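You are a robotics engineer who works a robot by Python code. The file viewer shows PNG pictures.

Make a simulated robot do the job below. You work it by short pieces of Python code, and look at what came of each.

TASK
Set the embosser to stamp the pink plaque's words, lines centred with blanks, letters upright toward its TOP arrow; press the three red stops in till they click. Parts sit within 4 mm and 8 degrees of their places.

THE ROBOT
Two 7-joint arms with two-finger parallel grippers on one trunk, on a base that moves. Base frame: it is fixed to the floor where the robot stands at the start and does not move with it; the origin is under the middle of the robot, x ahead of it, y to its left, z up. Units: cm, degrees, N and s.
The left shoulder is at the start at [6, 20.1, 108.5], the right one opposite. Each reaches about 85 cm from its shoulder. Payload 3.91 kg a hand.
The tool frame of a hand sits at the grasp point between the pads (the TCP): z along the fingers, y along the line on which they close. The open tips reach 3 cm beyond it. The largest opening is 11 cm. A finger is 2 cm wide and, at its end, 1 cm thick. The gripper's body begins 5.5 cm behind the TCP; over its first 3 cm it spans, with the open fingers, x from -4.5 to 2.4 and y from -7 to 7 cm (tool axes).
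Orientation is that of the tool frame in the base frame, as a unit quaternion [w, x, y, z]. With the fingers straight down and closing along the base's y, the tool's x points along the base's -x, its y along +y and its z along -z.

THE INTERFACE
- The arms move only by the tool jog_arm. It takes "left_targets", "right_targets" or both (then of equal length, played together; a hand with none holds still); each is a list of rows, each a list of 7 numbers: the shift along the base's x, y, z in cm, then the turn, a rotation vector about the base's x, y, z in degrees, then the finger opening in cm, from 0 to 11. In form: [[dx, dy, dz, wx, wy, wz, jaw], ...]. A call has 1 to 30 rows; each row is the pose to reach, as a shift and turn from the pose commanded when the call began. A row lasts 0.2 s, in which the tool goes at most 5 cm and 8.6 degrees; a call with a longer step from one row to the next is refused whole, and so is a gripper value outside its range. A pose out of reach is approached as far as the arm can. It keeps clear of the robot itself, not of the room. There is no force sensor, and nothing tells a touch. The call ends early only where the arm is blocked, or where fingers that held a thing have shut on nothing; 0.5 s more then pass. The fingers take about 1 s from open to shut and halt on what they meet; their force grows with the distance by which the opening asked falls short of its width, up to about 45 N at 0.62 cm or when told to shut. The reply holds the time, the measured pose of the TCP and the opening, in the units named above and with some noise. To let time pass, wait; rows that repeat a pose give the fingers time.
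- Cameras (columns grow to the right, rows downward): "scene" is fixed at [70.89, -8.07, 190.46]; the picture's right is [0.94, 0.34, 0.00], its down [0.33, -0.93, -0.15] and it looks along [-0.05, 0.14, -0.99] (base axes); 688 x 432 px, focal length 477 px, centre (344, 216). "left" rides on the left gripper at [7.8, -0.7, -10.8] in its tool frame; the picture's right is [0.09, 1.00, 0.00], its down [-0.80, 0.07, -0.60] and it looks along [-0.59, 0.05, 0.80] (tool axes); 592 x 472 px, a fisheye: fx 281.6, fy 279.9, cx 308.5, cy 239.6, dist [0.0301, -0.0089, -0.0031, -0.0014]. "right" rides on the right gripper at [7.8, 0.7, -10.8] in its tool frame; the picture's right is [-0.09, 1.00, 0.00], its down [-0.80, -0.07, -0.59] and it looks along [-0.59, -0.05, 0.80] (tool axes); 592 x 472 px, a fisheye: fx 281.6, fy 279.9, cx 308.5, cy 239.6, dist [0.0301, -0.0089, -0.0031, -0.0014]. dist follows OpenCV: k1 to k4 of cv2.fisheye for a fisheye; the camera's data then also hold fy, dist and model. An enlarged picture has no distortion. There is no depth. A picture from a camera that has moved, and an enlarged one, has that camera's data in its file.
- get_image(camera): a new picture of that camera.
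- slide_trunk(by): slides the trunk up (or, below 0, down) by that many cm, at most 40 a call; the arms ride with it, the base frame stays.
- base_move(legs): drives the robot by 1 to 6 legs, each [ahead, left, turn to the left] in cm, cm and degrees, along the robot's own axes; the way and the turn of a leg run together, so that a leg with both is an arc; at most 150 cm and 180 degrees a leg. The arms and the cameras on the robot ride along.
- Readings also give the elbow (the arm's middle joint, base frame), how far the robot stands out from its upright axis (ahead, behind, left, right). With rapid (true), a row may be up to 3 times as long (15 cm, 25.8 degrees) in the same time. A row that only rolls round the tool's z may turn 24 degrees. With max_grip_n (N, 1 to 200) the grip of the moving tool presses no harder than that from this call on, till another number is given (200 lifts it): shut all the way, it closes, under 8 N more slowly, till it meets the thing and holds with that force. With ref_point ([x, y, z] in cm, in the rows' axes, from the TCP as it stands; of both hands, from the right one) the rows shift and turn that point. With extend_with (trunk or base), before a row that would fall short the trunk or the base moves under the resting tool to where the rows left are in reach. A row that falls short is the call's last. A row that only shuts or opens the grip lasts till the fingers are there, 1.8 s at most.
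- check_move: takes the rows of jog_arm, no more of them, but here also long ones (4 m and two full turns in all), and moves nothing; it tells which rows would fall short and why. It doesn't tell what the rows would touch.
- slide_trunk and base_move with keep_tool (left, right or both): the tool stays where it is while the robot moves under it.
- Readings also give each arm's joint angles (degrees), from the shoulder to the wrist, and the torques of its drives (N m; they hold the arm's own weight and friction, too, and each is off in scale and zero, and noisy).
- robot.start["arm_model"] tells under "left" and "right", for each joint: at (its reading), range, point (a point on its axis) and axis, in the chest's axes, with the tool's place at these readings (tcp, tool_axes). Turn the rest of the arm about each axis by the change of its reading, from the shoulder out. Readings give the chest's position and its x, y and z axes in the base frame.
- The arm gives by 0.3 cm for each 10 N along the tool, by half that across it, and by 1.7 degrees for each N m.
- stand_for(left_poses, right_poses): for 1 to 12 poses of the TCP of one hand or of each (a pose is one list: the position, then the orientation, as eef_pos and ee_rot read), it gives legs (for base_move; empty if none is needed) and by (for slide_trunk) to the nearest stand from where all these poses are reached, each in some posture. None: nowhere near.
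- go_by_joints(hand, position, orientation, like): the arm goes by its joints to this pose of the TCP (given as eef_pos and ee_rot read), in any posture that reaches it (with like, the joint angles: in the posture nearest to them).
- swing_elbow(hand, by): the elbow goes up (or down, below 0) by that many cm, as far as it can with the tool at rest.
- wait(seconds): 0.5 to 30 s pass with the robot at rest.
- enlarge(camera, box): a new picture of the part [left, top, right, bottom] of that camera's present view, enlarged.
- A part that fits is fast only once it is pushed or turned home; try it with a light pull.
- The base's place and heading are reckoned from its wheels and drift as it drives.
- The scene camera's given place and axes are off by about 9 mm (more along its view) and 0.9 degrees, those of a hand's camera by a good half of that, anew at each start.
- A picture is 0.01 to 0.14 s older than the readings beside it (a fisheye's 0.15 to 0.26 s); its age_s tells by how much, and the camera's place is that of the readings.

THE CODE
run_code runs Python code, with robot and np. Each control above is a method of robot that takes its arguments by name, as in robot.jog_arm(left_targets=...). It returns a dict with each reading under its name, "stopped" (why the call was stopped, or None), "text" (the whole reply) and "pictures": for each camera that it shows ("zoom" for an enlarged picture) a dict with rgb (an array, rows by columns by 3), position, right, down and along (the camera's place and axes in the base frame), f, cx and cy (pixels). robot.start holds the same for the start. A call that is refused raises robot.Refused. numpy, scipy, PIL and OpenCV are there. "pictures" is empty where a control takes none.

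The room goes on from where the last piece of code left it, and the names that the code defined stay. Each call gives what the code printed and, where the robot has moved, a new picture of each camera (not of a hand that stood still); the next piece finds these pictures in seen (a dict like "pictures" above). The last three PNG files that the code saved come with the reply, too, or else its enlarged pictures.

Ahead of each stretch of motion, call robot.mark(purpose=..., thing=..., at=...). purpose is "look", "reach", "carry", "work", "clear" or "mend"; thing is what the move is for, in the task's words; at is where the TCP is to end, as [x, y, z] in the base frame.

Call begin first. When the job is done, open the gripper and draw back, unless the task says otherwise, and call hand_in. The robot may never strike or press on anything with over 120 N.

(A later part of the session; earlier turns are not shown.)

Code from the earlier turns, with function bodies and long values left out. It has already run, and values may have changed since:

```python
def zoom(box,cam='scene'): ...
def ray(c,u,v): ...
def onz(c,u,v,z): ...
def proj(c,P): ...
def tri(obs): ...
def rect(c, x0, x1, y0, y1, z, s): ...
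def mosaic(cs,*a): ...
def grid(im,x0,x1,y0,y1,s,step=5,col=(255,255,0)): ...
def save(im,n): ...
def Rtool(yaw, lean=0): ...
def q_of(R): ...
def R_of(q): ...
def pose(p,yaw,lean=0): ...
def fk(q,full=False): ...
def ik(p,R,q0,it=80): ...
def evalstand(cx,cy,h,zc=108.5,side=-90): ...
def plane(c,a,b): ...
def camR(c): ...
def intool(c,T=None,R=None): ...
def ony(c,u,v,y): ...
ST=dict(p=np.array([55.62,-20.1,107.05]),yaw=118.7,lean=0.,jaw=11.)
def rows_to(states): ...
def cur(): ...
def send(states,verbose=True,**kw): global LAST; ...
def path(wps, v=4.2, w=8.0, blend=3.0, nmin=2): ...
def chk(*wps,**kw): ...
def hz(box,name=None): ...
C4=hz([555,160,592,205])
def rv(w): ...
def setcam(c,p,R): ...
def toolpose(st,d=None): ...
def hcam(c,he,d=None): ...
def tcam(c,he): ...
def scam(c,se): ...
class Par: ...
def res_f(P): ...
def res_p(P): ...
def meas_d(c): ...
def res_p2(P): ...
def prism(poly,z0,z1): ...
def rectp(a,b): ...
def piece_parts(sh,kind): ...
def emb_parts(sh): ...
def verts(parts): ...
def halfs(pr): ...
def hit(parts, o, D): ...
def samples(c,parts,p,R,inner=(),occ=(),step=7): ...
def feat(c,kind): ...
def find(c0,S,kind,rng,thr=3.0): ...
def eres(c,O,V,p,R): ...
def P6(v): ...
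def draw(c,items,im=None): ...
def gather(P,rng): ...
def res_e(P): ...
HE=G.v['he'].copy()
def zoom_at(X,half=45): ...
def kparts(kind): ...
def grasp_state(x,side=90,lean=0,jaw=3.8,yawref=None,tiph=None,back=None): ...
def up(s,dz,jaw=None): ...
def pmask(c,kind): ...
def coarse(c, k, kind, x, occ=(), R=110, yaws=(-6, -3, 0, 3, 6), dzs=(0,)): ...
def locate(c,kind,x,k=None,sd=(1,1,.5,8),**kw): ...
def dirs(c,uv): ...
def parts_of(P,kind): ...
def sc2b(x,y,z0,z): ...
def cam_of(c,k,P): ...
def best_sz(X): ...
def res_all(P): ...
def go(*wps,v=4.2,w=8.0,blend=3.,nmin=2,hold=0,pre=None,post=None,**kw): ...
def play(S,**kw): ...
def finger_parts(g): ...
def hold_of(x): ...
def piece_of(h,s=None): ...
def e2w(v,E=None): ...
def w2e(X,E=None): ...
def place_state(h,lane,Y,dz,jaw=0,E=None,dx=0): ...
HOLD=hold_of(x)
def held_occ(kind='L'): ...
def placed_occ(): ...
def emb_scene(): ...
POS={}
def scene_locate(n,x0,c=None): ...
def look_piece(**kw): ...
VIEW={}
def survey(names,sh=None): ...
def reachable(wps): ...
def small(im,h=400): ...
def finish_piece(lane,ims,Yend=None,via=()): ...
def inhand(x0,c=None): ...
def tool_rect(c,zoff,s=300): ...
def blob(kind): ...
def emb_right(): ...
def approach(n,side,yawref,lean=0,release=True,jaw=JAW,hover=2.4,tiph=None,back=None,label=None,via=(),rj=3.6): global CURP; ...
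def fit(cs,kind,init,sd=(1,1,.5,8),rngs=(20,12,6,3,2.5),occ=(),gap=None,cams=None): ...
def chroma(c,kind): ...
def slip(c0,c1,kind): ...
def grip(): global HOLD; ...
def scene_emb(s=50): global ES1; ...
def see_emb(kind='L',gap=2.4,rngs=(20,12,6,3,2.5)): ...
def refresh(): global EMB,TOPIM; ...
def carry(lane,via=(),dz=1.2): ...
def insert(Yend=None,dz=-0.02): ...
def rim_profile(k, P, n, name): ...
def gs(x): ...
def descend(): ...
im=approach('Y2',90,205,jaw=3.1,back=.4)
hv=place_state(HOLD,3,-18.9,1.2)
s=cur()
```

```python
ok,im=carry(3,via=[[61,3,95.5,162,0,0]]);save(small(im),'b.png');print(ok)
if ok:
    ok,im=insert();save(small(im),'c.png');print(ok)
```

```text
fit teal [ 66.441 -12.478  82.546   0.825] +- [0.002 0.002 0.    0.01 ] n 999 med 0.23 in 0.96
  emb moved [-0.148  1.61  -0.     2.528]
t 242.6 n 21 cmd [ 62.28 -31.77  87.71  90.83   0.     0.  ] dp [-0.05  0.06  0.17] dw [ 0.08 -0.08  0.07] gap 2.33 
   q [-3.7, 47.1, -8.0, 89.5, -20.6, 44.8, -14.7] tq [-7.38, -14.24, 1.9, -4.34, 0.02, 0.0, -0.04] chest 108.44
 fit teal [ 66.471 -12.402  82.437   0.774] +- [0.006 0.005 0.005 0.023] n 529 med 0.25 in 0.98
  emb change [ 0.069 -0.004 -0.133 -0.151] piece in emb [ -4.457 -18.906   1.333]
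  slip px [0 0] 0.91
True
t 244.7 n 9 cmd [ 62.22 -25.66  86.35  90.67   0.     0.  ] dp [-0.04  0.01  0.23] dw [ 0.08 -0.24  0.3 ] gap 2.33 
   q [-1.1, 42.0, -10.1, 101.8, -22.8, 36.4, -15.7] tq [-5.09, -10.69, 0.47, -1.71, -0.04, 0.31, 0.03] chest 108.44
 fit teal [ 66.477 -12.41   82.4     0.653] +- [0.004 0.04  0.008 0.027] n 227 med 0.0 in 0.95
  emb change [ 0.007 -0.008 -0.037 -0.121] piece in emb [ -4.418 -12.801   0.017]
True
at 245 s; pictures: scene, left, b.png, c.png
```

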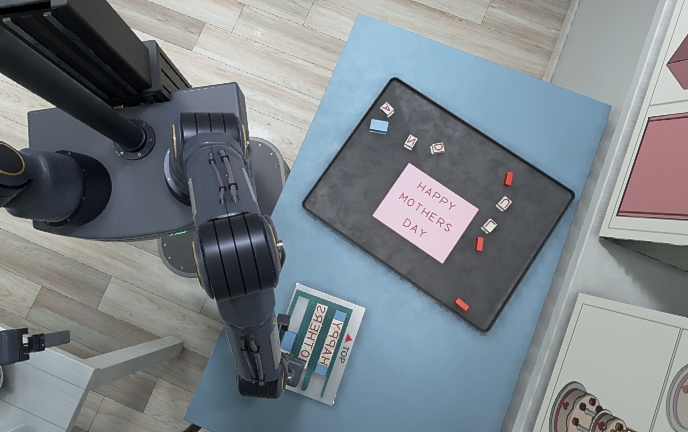

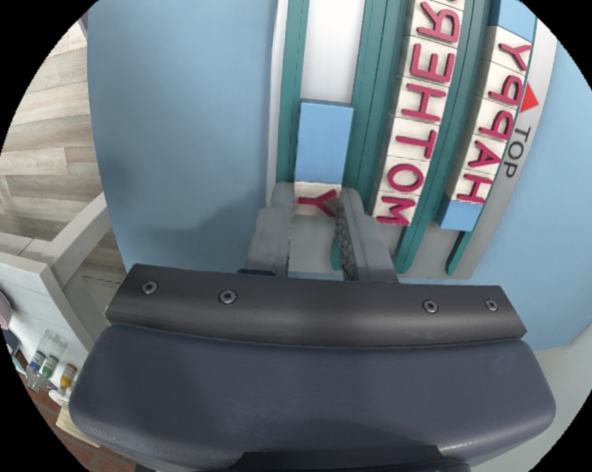

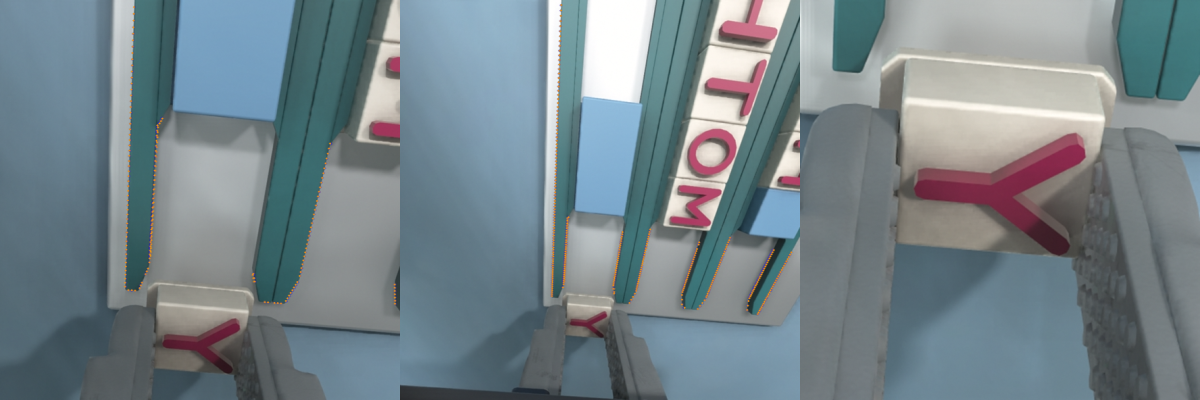

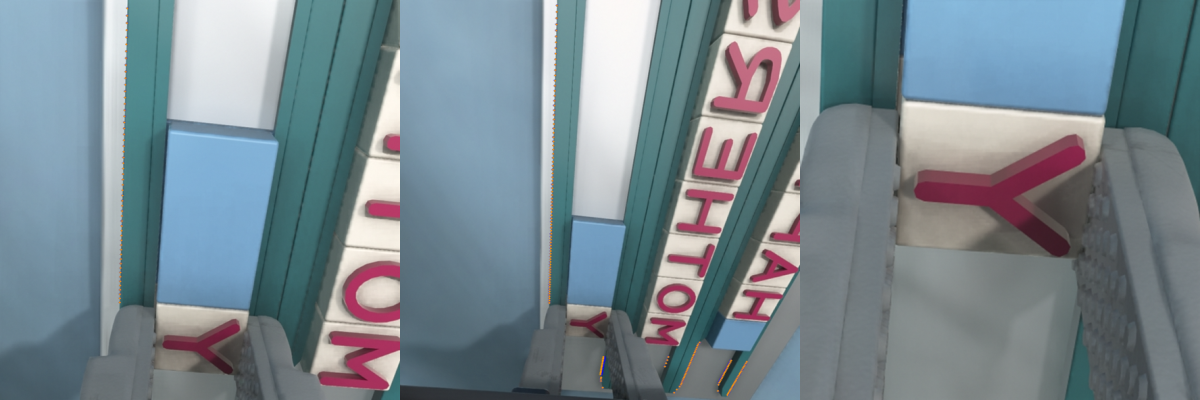

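```python
def trip(n,side,yaw,via,lane=3,**kw):
    g=grasp_state(POS[n],side,0,3.6,yaw);h=dict(off=np.array([0,-.2,3.9]),dyaw=side%360,lean=0);hv=place_state(h,lane,-18.9,1.2,3.6)
    v1=[[*via,(ST['yaw']+g[3])/2,0,3.6]] if via else [];v2=[[*via,(hv[3]+g[3])/2,0,3.6]] if via else []
    W=[up(cur(),4.5,3.6),*v1,up(g,5.2),g,up(g,4.5),*v2,up(hv,3.2),hv];S=[];p=cur()
    for w_ in W:
        w_=np.array(w_,float);k=int(abs(w_[3]-p[3])//60)+1;S+=[p+(w_-p)*(i+1)/k for i in range(k)];p=w_
    print(n,side,via,robot.check_move(left_targets=rows_to(S))['text'][:200])
for via in ([],[68,5,91],[71,5,91]): trip('A1',90,64,via)
trip('A1',-90,244,[70,5,91]);trip('D',90,300,[72,3,91]);trip('b2a',90,190,[70,5,91])
```

```text
A1 90 [] every row is in reach
A1 90 [68, 5, 91] every row is in reach
A1 90 [71, 5, 91] every row is in reach
A1 -90 [70, 5, 91] every row is in reach
D 90 [72, 3, 91] left hand would fall short: row 5, 6, 7, 8 (row 5: joint 1, 7 at its end (1 is at the shoulder); short by 2.2 cm and 45.0 degrees; another posture of the arm reaches the last pose; with extend_with th
b2a 90 [70, 5, 91] every row is in reach
at 245 s; pictures: scene
```

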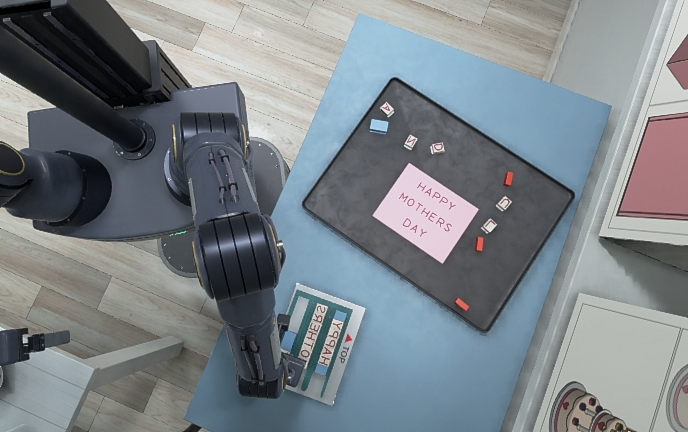

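```python
POS['A1'][2]=82.27
im=approach('A1',90,64,via=[[68,5,91,77,0,3.6]]);save(survey(['b2a']),'d.png');finish_piece(3,[im],via=[[68,5,91,77,0,0]])
```

```text
A1 scene fit L [ 64.441  35.089  82.15  -26.303] +- [0.004 0.004 0.    0.277] n 95 med 0.32 in 0.96
t 250.4 n 21 cmd [64.32 34.18 88.57 63.92  0.    3.6 ] dp [-0.05  0.13  0.23] dw [-0.06  0.1  -0.07] gap 3.64 
   q [106.1, 17.2, -2.3, 111.6, 12.7, 32.7, -172.7] tq [1.4, -12.14, -0.88, -3.72, 0.02, -0.03, 0.02] chest 108.44
 fit L [ 64.359  34.397  82.197 -26.06 ] +- [0.001 0.003 0.007 0.047] n 286 med 0.24 in 0.92
  shift [-0.049  0.033 -0.073  0.017] to grasp [-0.049  0.032 -2.473  0.017]
b2a fit b2 [ 64.044  29.935  82.214 100.026] +- [0.002 0.002 0.003 0.05 ] n 234 med 0.48 in 0.75
t 251.7 n 6 cmd [64.27 34.22 86.1  63.94  0.    3.6 ] dp [-0.09  0.01  0.16] dw [-0.06  0.1  -0.09] gap 3.64 
   q [106.4, 21.1, -1.5, 111.8, 13.7, 28.7, -173.6] tq [1.54, -12.75, -0.78, -3.09, 0.01, -0.01, 0.02] chest 108.44
 fit L [ 64.405  34.491  82.287 -26.046] +- [0.001 0.002 0.005 0.041] n 323 med 0.46 in 0.93
  shift [0.046 0.094 0.09  0.014] to grasp [0.046 0.094 0.09  0.014]
  gap 2.31
 fit L [ 64.381  34.474  82.26  -26.116] +- [0.002 0.003 0.006 0.044] n 192 med 0.23 in 0.97
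  hold [ 0.006 -0.2    3.9  ] [ 0.014 -0.175  3.927] 90.07
  y mismatch 0.012
 fit teal [ 66.445 -12.473  82.546   0.837] +- [0.002 0.002 0.    0.01 ] n 999 med 0.22 in 0.96
  emb moved [-0.145  1.616 -0.     2.54 ]
t 258.0 n 22 cmd [ 62.29 -31.55  87.67  90.84   0.     0.  ] dp [-0.02  0.14 -0.01] dw [ 0.08 -0.08 -0.19] gap 2.31 
   q [8.4, 47.2, 9.6, 89.9, -37.1, 49.1, -3.7] tq [-7.1, -14.63, 3.62, -3.95, 0.04, -0.01, -0.05] chest 108.34
 fit teal [ 66.393 -12.414  82.582   0.978] +- [0.006 0.005 0.005 0.023] n 535 med 0.25 in 0.94
  emb change [-0.012 -0.021  0.012  0.041] piece in emb [ -4.439 -18.876   1.188]
  slip px [1 0] 0.85
t 260.1 n 9 cmd [ 62.18 -25.48  86.46  90.88   0.     0.  ] dp [0.02 0.06 0.27] dw [ 0.08 -0.08 -0.23] gap 2.31 
   q [11.8, 41.4, 7.1, 102.2, -39.4, 41.3, -3.4] tq [-5.93, -12.19, 2.3, -2.44, 0.04, 0.15, 0.03] chest 108.34
 fit teal [ 66.361 -12.468  82.437   1.164] +- [0.004 0.042 0.008 0.028] n 220 med 0.01 in 0.95
  emb change [-0.032 -0.054 -0.145  0.186] piece in emb [ -4.447 -12.732   0.125]
INSERTED
at 260 s; pictures: scene, b.png, c.png, a.png
```

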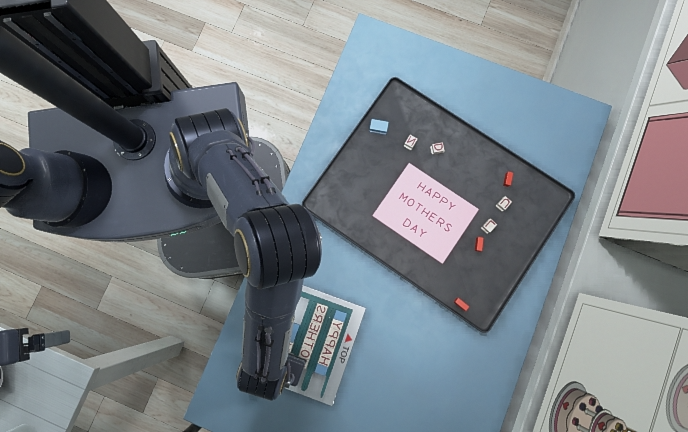

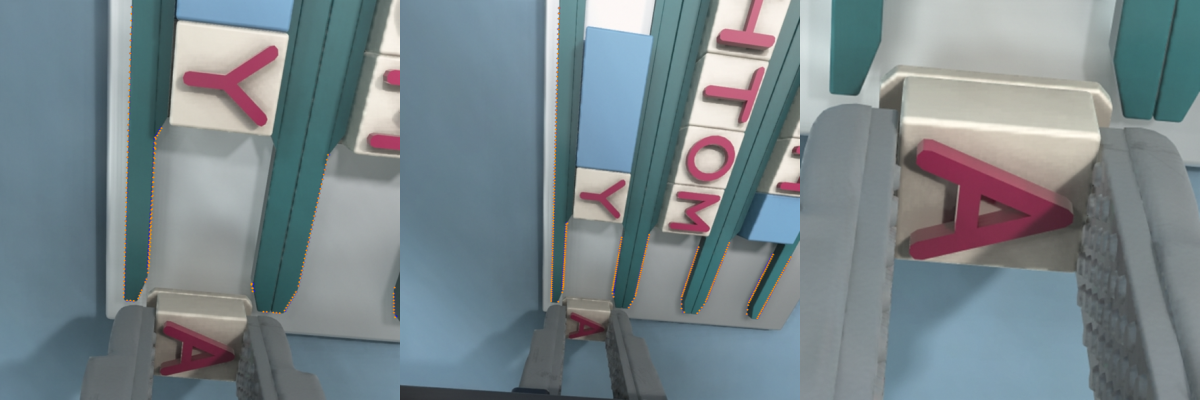

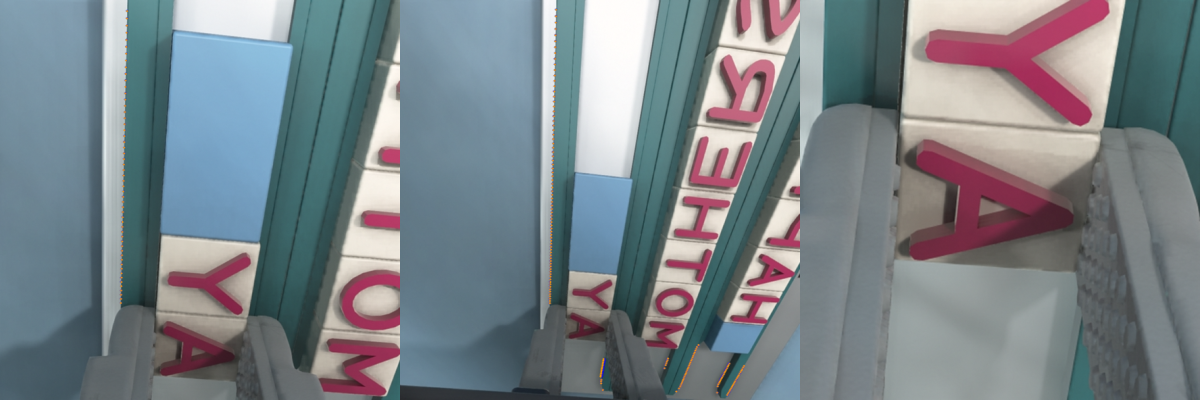

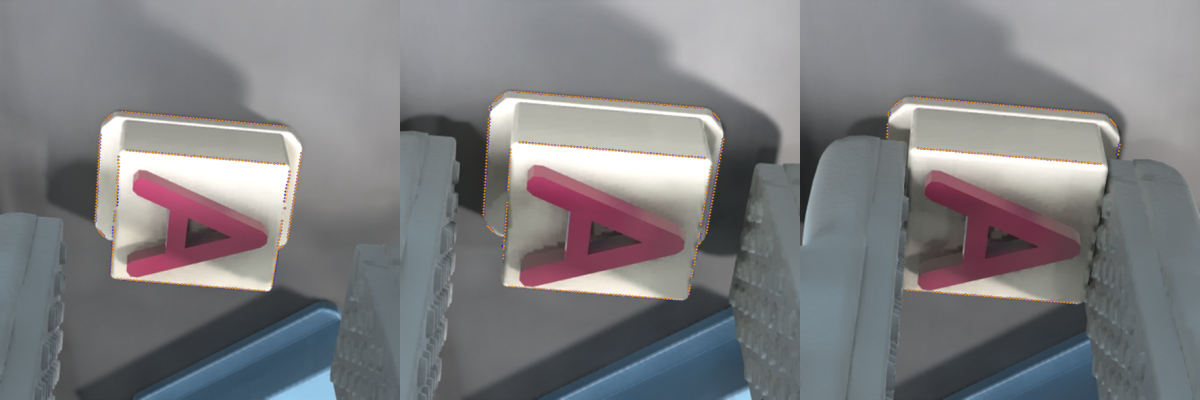

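```python
POS['D'][2]=82.23
trip('D',-90,120,[]);trip('D',-90,120,[74,2,91])
im=approach('D',-90,120);ims=[im];ok,im=descend();ims.append(im)
if ok:
    ims.append(grip());save(small(np.hstack(ims)),'a.png')
    ok,im=carry(3,via=[[74,0,91,190,0,0]]);save(small(im),'b.png');print(ok)
```

```text
D -90 [] every row is in reach
D -90 [74, 2, 91] every row is in reach
D scene fit L [  78.729   30.336   82.15  -149.446] +- [0.005 0.004 0.    0.262] n 80 med 0.25 in 0.88
t 265.7 n 20 cmd [ 78.38  29.99  88.53 120.63   0.     3.6 ] dp [0.08 0.18 0.19] dw [ 0.01  0.26 -0.12] gap 3.59 
   q [87.6, 25.7, -3.5, 91.6, 2.4, 42.8, -90.2] tq [-0.55, -14.57, -0.31, -4.79, -0.05, -0.05, 0.07] chest 108.68
 fit L [  78.53    29.644   82.171 -149.392] +- [0.002 0.003 0.007 0.049] n 291 med 0.28 in 0.93
  shift [ 0.05  -0.171 -0.059 -0.019] to grasp [ 0.05  -0.171 -2.459 -0.019]
t 266.9 n 6 cmd [ 78.43  29.82  86.07 120.61   0.     3.6 ] dp [0.05 0.07 0.13] dw [ 0.01  0.26 -0.1 ] gap 3.59 
   q [87.4, 28.8, -3.4, 91.7, 2.5, 39.6, -90.0] tq [0.06, -15.27, -0.26, -4.4, 0.01, 0.01, 0.01] chest 108.68
 fit L [  78.526   29.789   82.29  -149.374] +- [0.002 0.002 0.005 0.041] n 314 med 0.22 in 0.86
  shift [-0.004  0.145  0.119  0.018] to grasp [-0.004  0.145  0.119  0.018]
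  gap 2.32
 fit L [ 78.5    29.814  82.258 210.753] +- [0.004 0.004 0.007 0.048] n 176 med 0.25 in 0.99
  hold [-0.006 -0.2    3.9  ] [-0.009 -0.166  3.932] -90.13
  y mismatch 0.05
 fit teal [ 66.446 -12.471  82.546   0.841] +- [0.002 0.002 0.    0.01 ] n 999 med 0.23 in 0.96
  emb moved [-0.144  1.618 -0.     2.544]
t 274.2 n 25 cmd [ 62.28 -31.51  87.67 270.84   0.     0.  ] dp [-0.02  0.06  0.12] dw [-0.16 -0.16 -0.27] gap 2.31 
   q [-17.4, 50.3, -29.3, 90.3, 3.1, 42.1, 147.4] tq [-7.39, -13.7, -0.15, -5.13, 0.03, 0.0, -0.04] chest 108.6
 fit teal [ 66.426 -12.223  82.577   0.904] +- [0.006 0.003 0.004 0.022] n 248 med 0.41 in 0.71
  emb change [ 0.02   0.168  0.007 -0.038] piece in emb [ -4.449 -19.07    1.193]
  slip px [0 0] 0.63
True
at 274 s; pictures: scene, left, a.png, b.png
```

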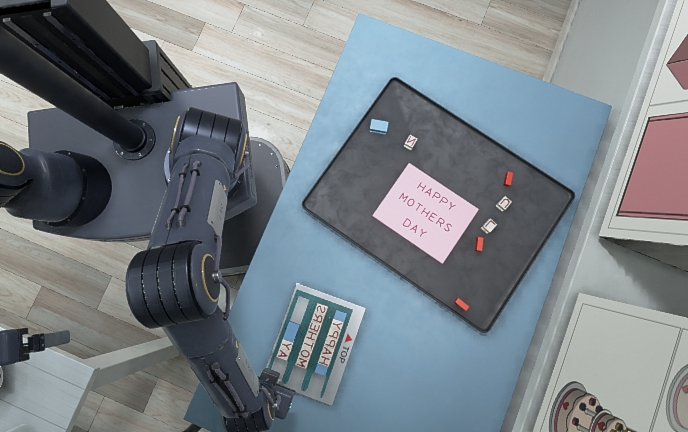

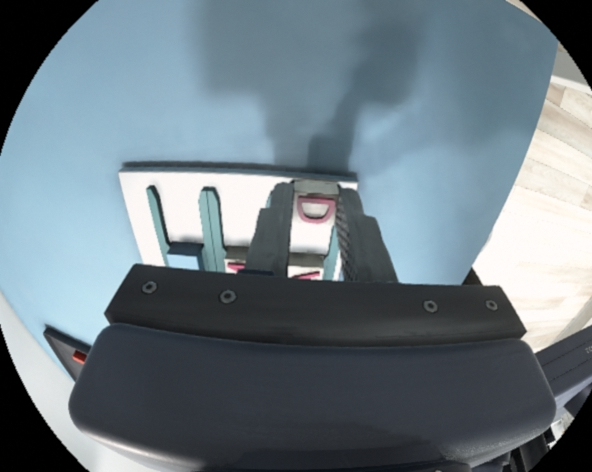

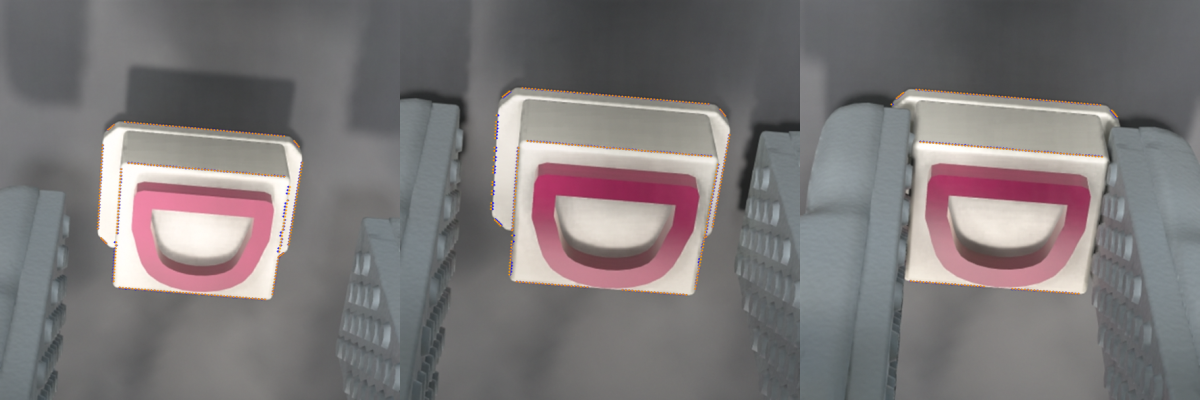

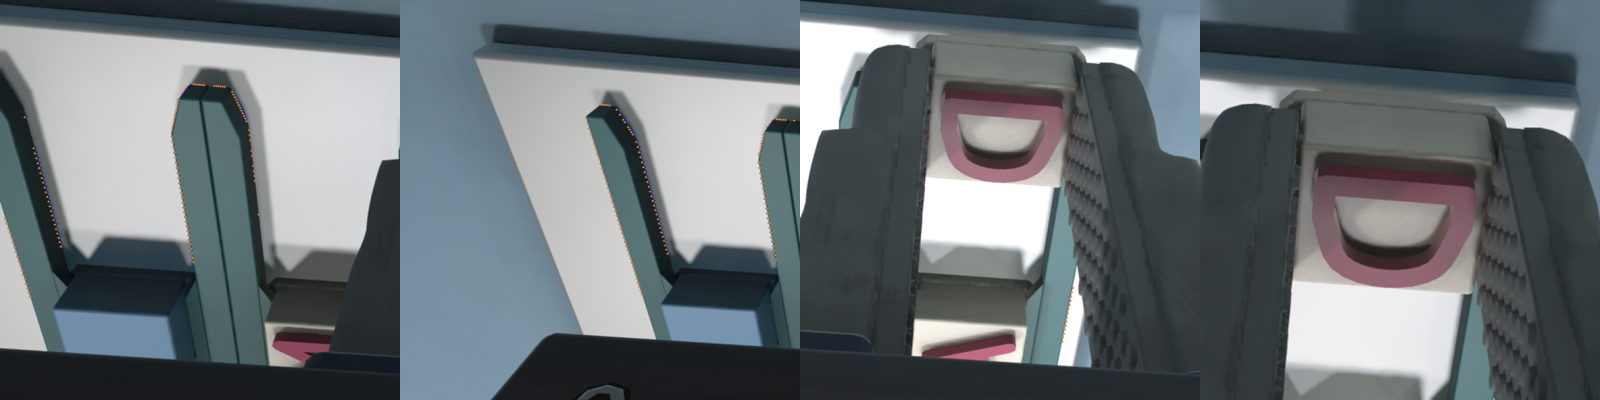

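```python
ok,im=insert(dz=-0.04);save(small(im),'c.png');print(ok)
trip('b2a',90,190,[70,5,91]);trip('b2a',90,190,[73,5,91]);trip('b2a',90,190,[])
```

```text
t 276.1 n 9 cmd [ 62.19 -25.24  86.44 270.8    0.     0.  ] dp [0.13 0.11 0.25] dw [-0.08  0.08 -0.16] gap 2.31 
   q [-15.6, 45.3, -30.7, 102.5, 2.5, 34.1, 143.3] tq [-6.64, -10.23, -0.73, -2.69, -0.11, 0.1, 0.06] chest 108.6
 fit teal [ 66.401 -12.07   82.461   0.916] +- [0.006 0.004 0.004 0.023] n 256 med 0.52 in 0.76
  emb change [-0.025  0.153 -0.116  0.012] piece in emb [ -4.418 -12.952   0.076]
True
b2a 90 [70, 5, 91] every row is in reach
b2a 90 [73, 5, 91] every row is in reach
b2a 90 [] every row is in reach
at 276 s; pictures: scene, left, c.png
```

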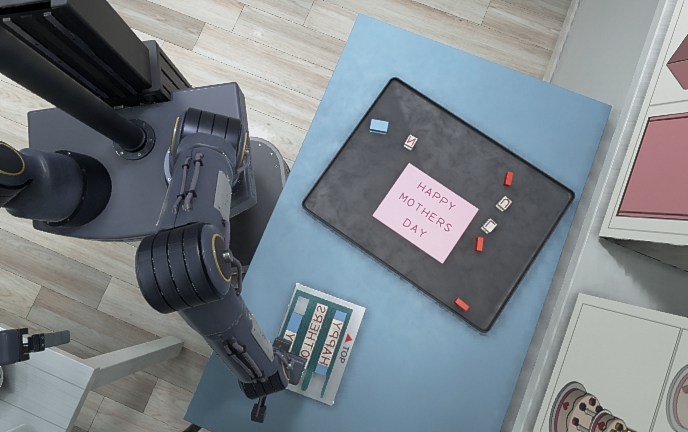

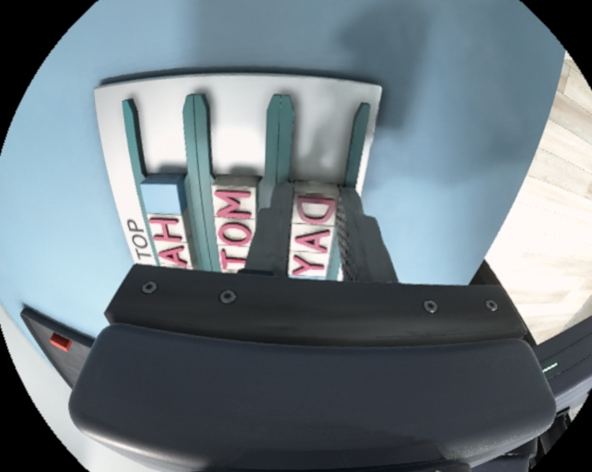

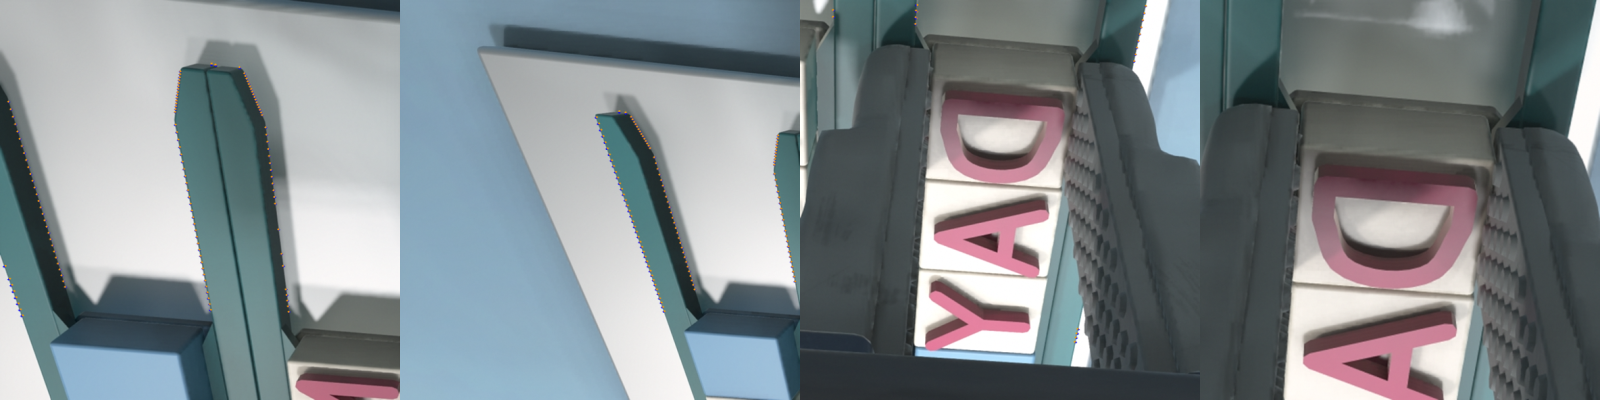

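```python
POS['b2a'][2]=82.26
im=approach('b2a',90,190,back=0.0,label='wide blank',via=[[71,5,91,226,0,3.6]]);finish_piece(3,[im],Yend=-11.83,via=[[68,3,91,146,0,0]])
save(scene_emb(),'b.png')
```

```text
b2a scene fit b2 [64.1   30.597 82.15  99.789] +- [0.004 0.004 0.    0.155] n 100 med 0.24 in 0.84
t 281.4 n 20 cmd [ 64.04  29.94  88.56 190.03   0.     3.6 ] dp [-0.    0.1   0.22] dw [-0.23 -0.02 -0.04] gap 3.59 
   q [79.1, 15.4, -27.6, 118.1, 24.1, 30.9, -52.2] tq [0.36, -11.07, -1.42, -3.17, -0.01, -0.01, 0.05] chest 108.44
 fit b2 [64.216 30.02  82.126 99.658] +- [0.003 0.001 0.008 0.038] n 327 med 0.44 in 0.71
  shift [ 0.172  0.085 -0.134 -0.368] to grasp [ 0.172  0.085 -2.534 -0.368]
t 282.7 n 6 cmd [ 64.22  30.02  86.03 189.66   0.     3.6 ] dp [-0.06  0.05  0.18] dw [-0.13  0.22 -0.14] gap 3.59 
   q [81.8, 19.9, -24.5, 117.6, 28.6, 27.4, -56.4] tq [0.63, -11.71, -1.5, -2.75, 0.02, 0.03, 0.02] chest 108.44
 fit b2 [64.207 30.107 82.276 99.918] +- [0.003 0.001 0.006 0.033] n 344 med 0.48 in 0.94
  shift [-0.009  0.087  0.15   0.26 ] to grasp [-0.009  0.087  0.15   0.26 ]
  gap 2.31
 fit b2 [64.07  30.077 82.214 99.899] +- [0.002 0.002 0.005 0.039] n 229 med 0.24 in 0.95
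  hold [0.006 0.    3.9  ] [ 0.006 -0.14   3.962] 90.02
  y mismatch -0.169
Traceback (most recent call last):
  File "code70", line 2, in <module>
    im=approach('b2a',90,190,back=0.0,label='wide blank',via=[[71,5,91,226,0,3.6]]);finish_piece(3,[im],Yend=-11.83,via=[[68,3,91,146,0,0]])
                                                                                    ~~~~~~~~~~~~^^^^^^^^^^^^^^^^^^^^^^^^^^^^^^^^^^^^^^^^^^^^
  File "code38", line 36, in finish_piece
    ims.append(grip())
               ~~~~^^
  File "code49", line 22, in grip
    if bad: save(im,'g.png');raise RuntimeError('grip looks wrong')
                             ^^^^^^^^^^^^^^^^^^^^^^^^^^^^^^^^^^^^^^
RuntimeError: grip looks wrong
at 284 s; pictures: scene, left, g.png, a.png
```

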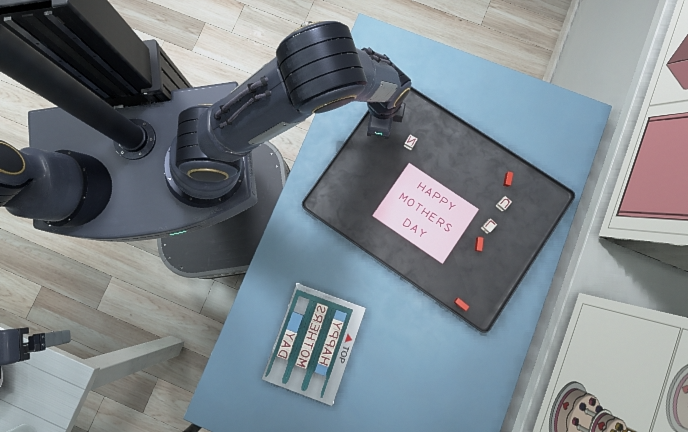

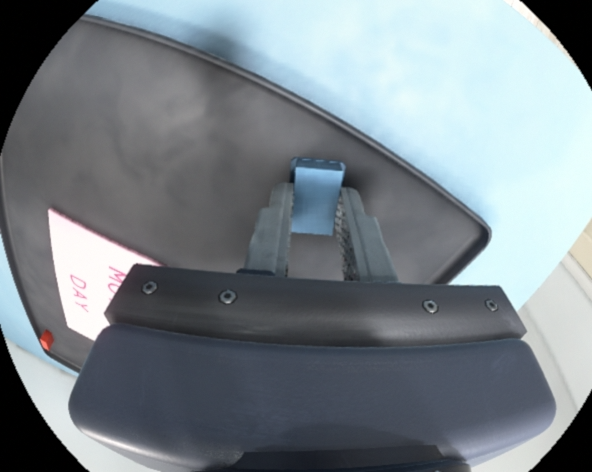

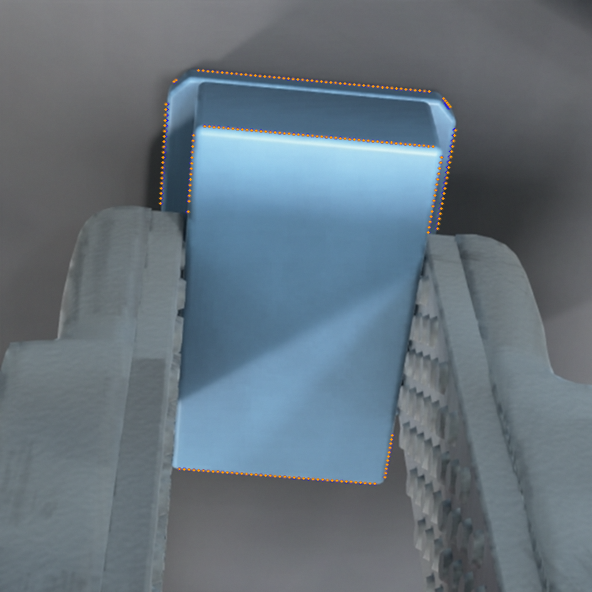

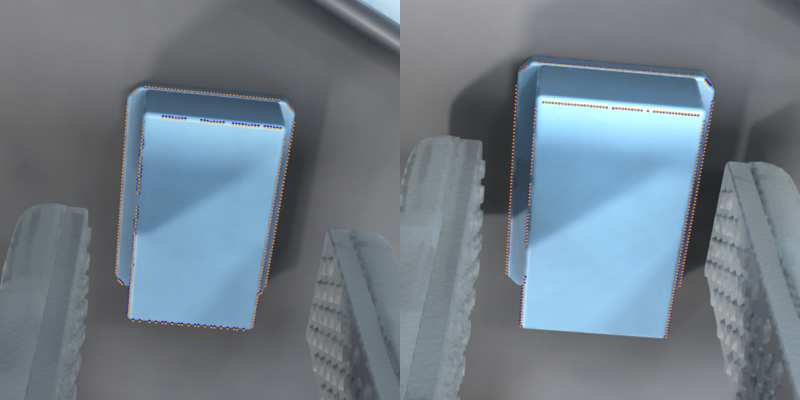

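```python
HOLD['off']=np.array([.006,-.14,3.95])
ok,im=carry(3,via=[[68,3,91,146,0,0]]);save(small(im),'b.png');print(ok)
if ok:
    ok,im=insert(Yend=-11.85);save(small(im),'c.png');print(ok);save(scene_emb(),'a.png')
```

```text
fit teal [ 66.453 -12.465  82.546   0.864] +- [0.002 0.002 0.    0.01 ] n 998 med 0.23 in 0.96
  emb moved [-0.137  1.623 -0.     2.567]
t 289.1 n 21 cmd [ 62.32 -32.5   87.72  90.86   0.     0.  ] dp [-0.09  0.08  0.01] dw [ 0.    0.   -0.22] gap 2.31 
   q [4.1, 47.9, 4.0, 87.9, -31.7, 48.3, -7.1] tq [-7.64, -14.63, 2.92, -4.32, -0.01, -0.06, 0.02] chest 108.54
 fit teal [ 66.443 -12.327  82.612   0.972] +- [0.007 0.004 0.005 0.026] n 502 med 0.25 in 0.94
  emb change [0.03  0.058 0.042 0.008] piece in emb [ -4.472 -19.957   1.158]
  slip px [ 0 -2] 0.56
True
t 291.4 n 11 cmd [ 62.21 -24.39  86.54  90.87   0.     0.  ] dp [-0.13 -0.12  0.12] dw [-0.08  0.08 -0.22] gap 2.31 
   q [8.1, 40.0, 1.1, 104.1, -34.5, 38.2, -7.6] tq [-4.6, -11.51, 0.91, -1.16, 0.0, 0.73, 0.04] chest 108.54
 fit teal [ 66.443 -12.352  82.491   1.015] +- [0.004 0.067 0.01  0.029] n 187 med 0.02 in 0.94
  emb change [-0.    -0.025 -0.121  0.043] piece in emb [ -4.446 -11.822   0.101]
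True
 fit teal [ 66.464 -12.411  82.546   0.737] +- [0.003 0.002 0.    0.012] n 585 med 0.01 in 0.99
  emb moved [-0.126  1.677 -0.     2.439]
at 291 s; pictures: scene, left, b.png, c.png, a.png
```

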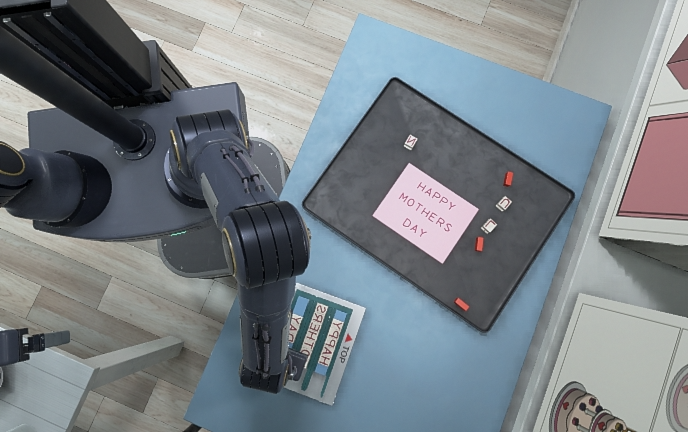

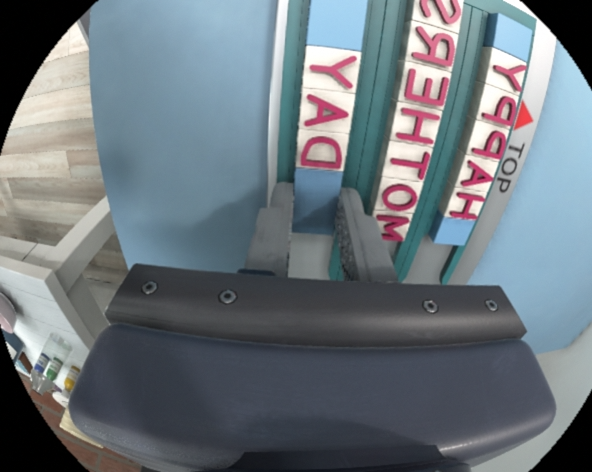

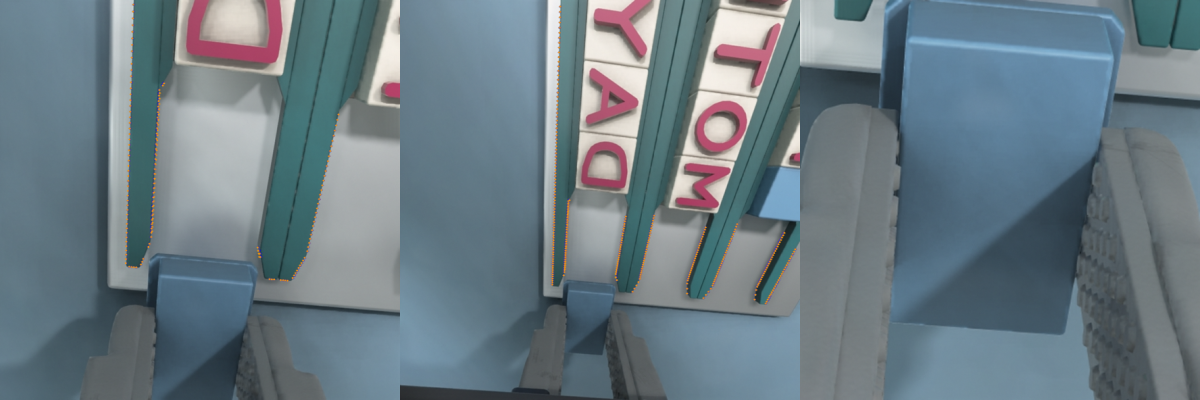

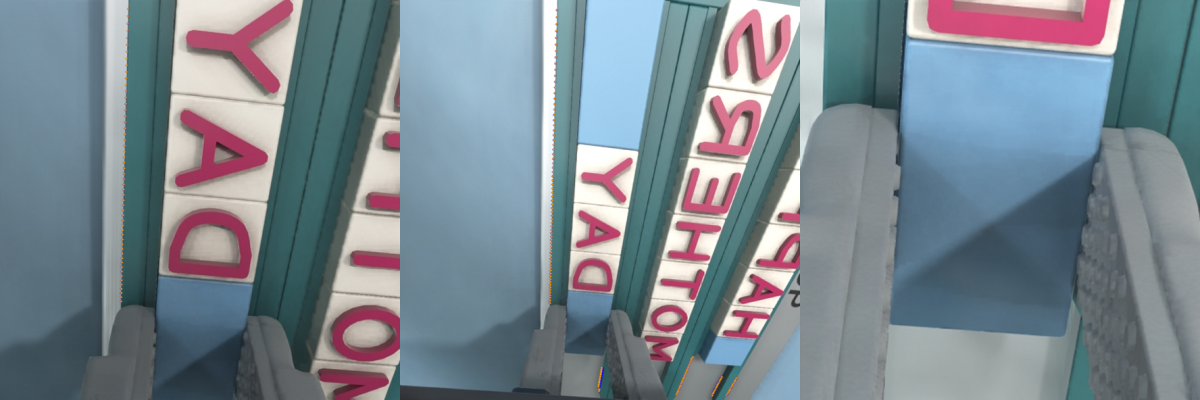

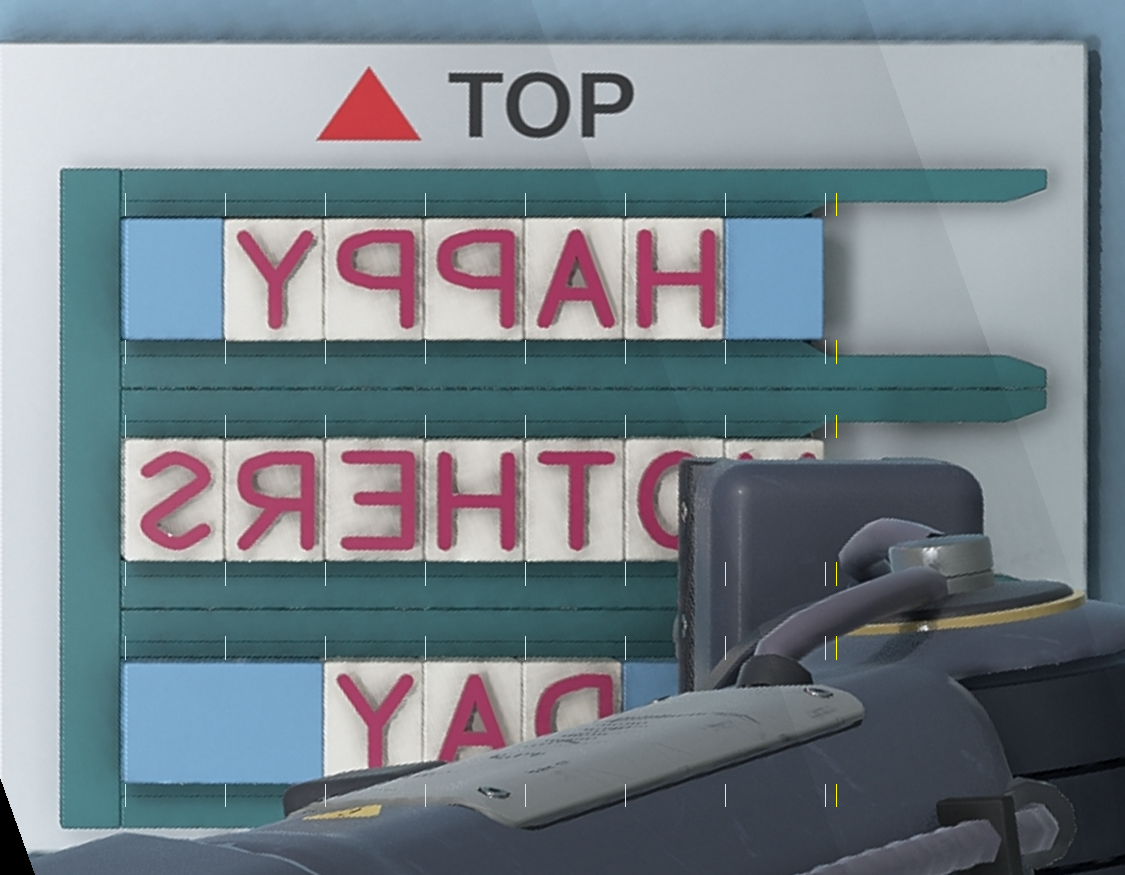

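```python
POS['st3'][2]=82.23
im=approach('st3',90,71,jaw=4.0,tiph=1.1,back=0.0);SC1=CURP['c']
save(np.hstack([im,SC1['rgb']]),'a.png')
def gam(im): return (255*(im/255.)**.6).astype(np.uint8)
save(np.hstack([gam(VIEW['st1'][0]['rgb']),gam(VIEW['st2'][0]['rgb']),gam(C4['rgb'])]),'b.png')
save(scene_emb(),'c.png')
```

```text
st3 scene fit stop [ 95.084  -1.621  82.15  -18.649] +- [0.008 0.004 0.    0.234] n 77 med 0.49 in 0.87
t 295.9 n 16 cmd [94.79 -1.8  88.73 71.28  0.    4.  ] dp [0.03 0.09 0.22] dw [ 0.16 -0.03  0.01] gap 3.9 
   q [53.5, 46.0, 8.6, 58.2, -22.1, 62.2, -87.8] tq [-5.58, -18.24, 2.05, -5.64, -0.04, -0.11, 0.08] chest 108.49
 fit stop [ 94.646  -1.77   82.282 -18.803] +- [0.002 0.005 0.01  0.056] n 180 med 0.27 in 0.99
  shift [-0.139  0.031  0.052 -0.079] to grasp [-0.139  0.031 -2.348 -0.079]
 fit teal [ 66.463 -12.41   82.546   0.75 ] +- [0.002 0.002 0.    0.01 ] n 1001 med 0.23 in 0.96
  emb moved [-0.127  1.678 -0.     2.453]
at 296 s; pictures: scene, left, a.png, b.png, c.png
```

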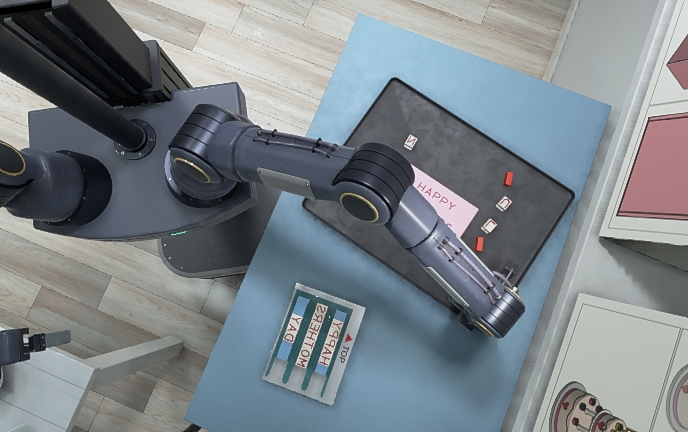

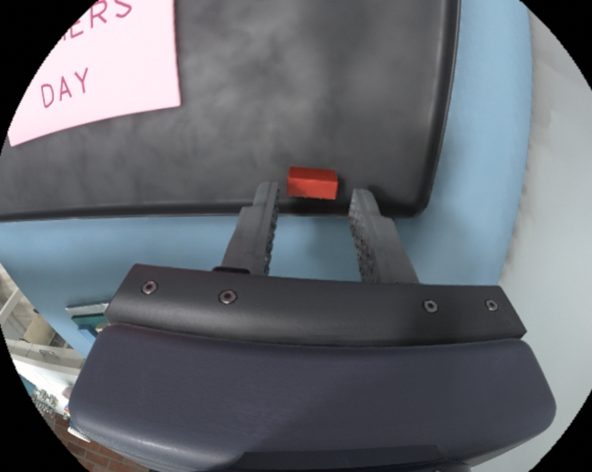

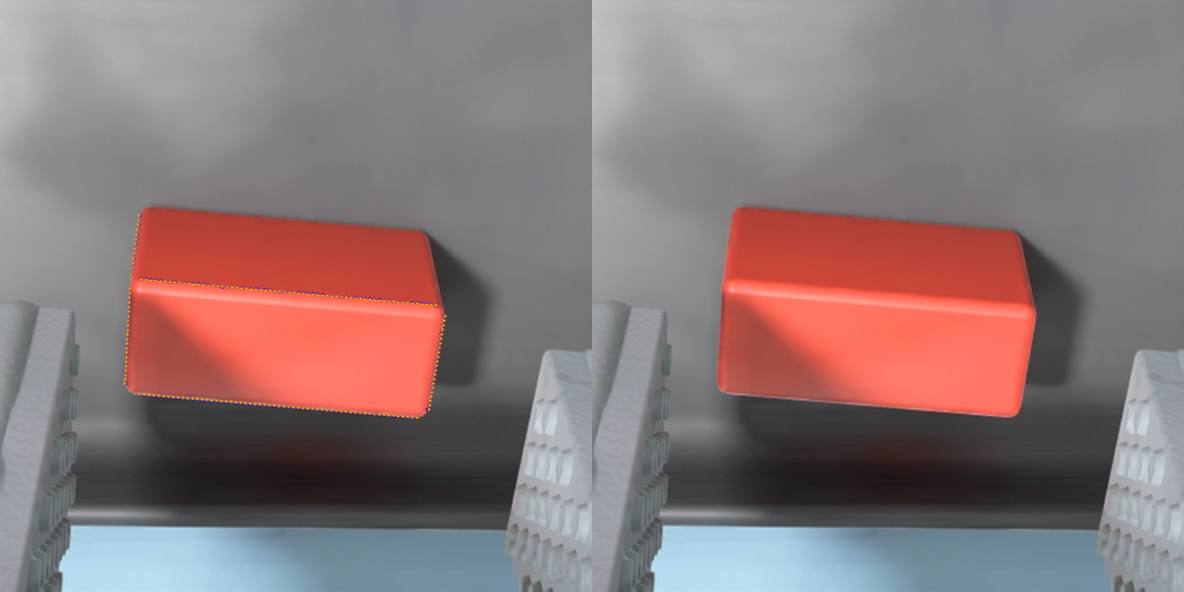

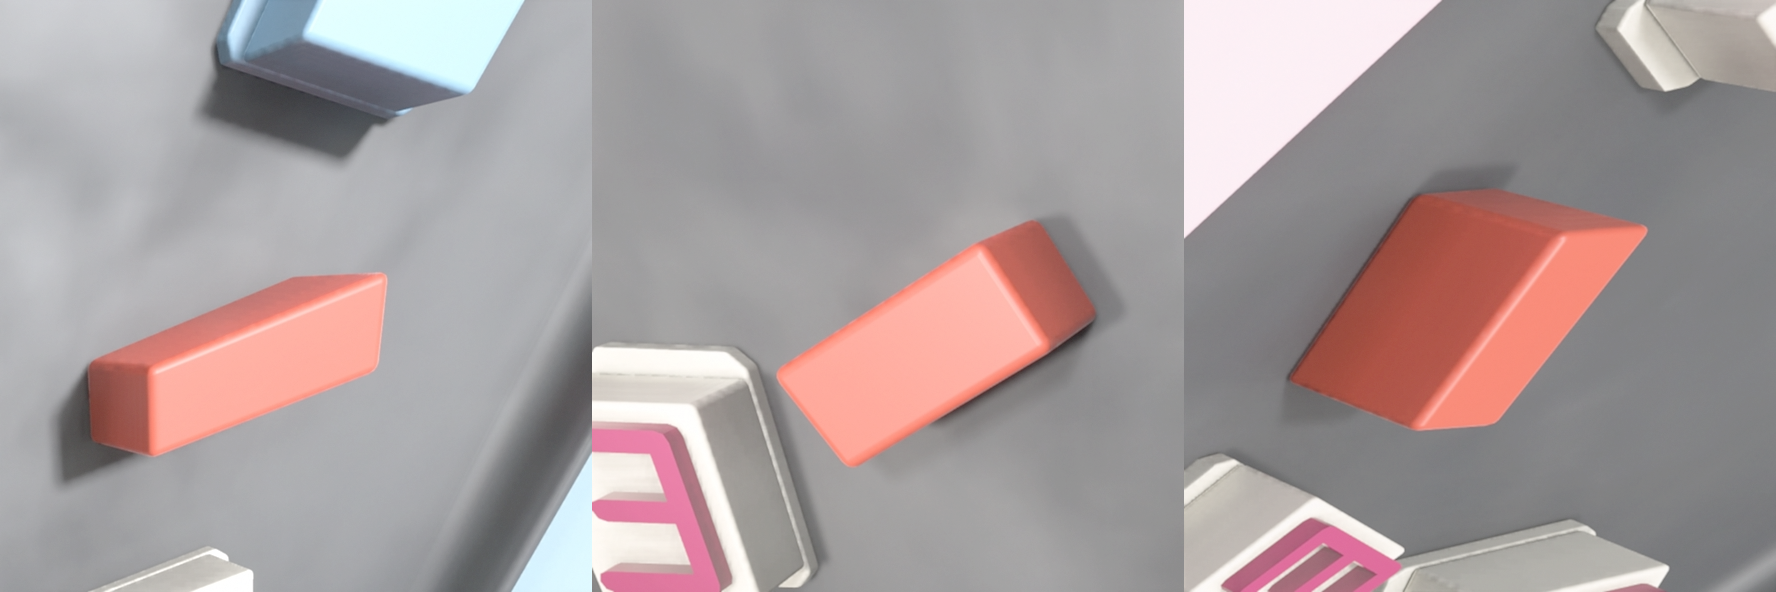

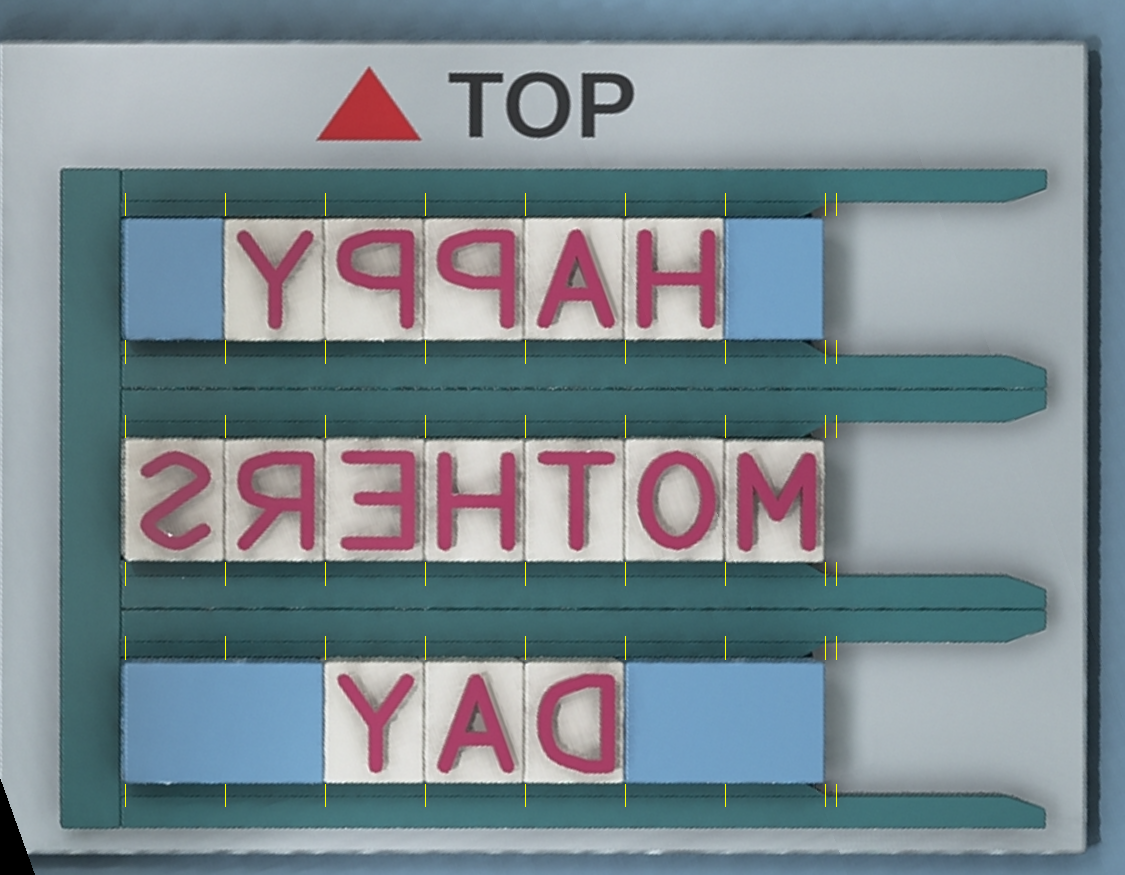

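```python
H=Par();H.add('ssh',[3.0,1.2,1.8,0,0,.03],[.1,.1,.3,1,1,.0001])
vs=[(SC1,np.r_[CURP['x'][:2],82.23,CURP['x'][3]],.06)]+[(VIEW[n][0],VIEW[n][1],.03) for n in('st1','st2')]
for i,(c,x0,sz) in enumerate(vs): H.add('x%d'%i,x0,[1,1,sz,5])
for rng in (9,6,4,2.5):
    OO=[find(c,samples(hcam(c,HE),piece_parts(H.v['ssh'],'stop'),*P6(H.v['x%d'%i]),inner=(0,),step=5),'stop',rng) for i,(c,_,_) in enumerate(vs)]
    H.solve(lambda P:np.concatenate([eres(hcam(c,HE),OO[i],verts(piece_parts(P['ssh'],'stop')),*P6(P['x%d'%i])) for i,(c,_,_) in enumerate(vs)]))
for n in H.v: print(n,H.v[n],H.err[n])
SSH=H.v['ssh'].copy();CURP['x']=H.v['x0'].copy()
ok,im=descend();ims=[im];print(ok)
_send=send
def send(states,verbose=True,**kw):
    kw.setdefault('max_grip_n',GRIPN);return _send(states,verbose,**kw)
GRIPN=40
if ok: ims.append(grip())
save(np.hstack(ims),'a.png')
```

```text
ssh [3.002 1.202 1.849 0.    0.    0.03 ] [0.004 0.002 0.004 1.    1.    0.   ]
x0 [ 94.642  -1.784  82.254 -18.787] [0.002 0.01  0.024 0.057]
x1 [95.724 28.465 82.333 96.589] [0.004 0.012 0.022 0.085]
x2 [ 94.163  12.05   82.356 101.895] [0.002 0.01  0.022 0.058]
t 297.2 n 6 cmd [94.64 -1.78 86.35 71.21  0.    4.  ] dp [-0.03 -0.03  0.06] dw [ 0.13 -0.19  0.08] gap 3.9 
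   q [54.7, 48.3, 10.2, 58.6, -24.2, 59.9, -86.6] tq [-4.98, -17.85, 2.45, -5.6, 0.02, -0.08, -0.03] chest 108.55
 fit stop [ 94.645  -1.701  82.343 -18.879] +- [0.001 0.003 0.006 0.041] n 279 med 0.24 in 0.69
  shift [ 0.002  0.083  0.088 -0.092] to grasp [ 0.002  0.083  0.088 -0.092]
True
  gap 2.86
 fit stop [ 94.6    -1.703  82.442 -18.988] +- [0.002 0.005 0.008 0.045] n 214 med 0.24 in 0.69
  hold [0.006 0.    4.1  ] [0.042 0.017 4.   ] 90.11
  y mismatch 0.064
at 299 s; pictures: scene, left, a.png
```

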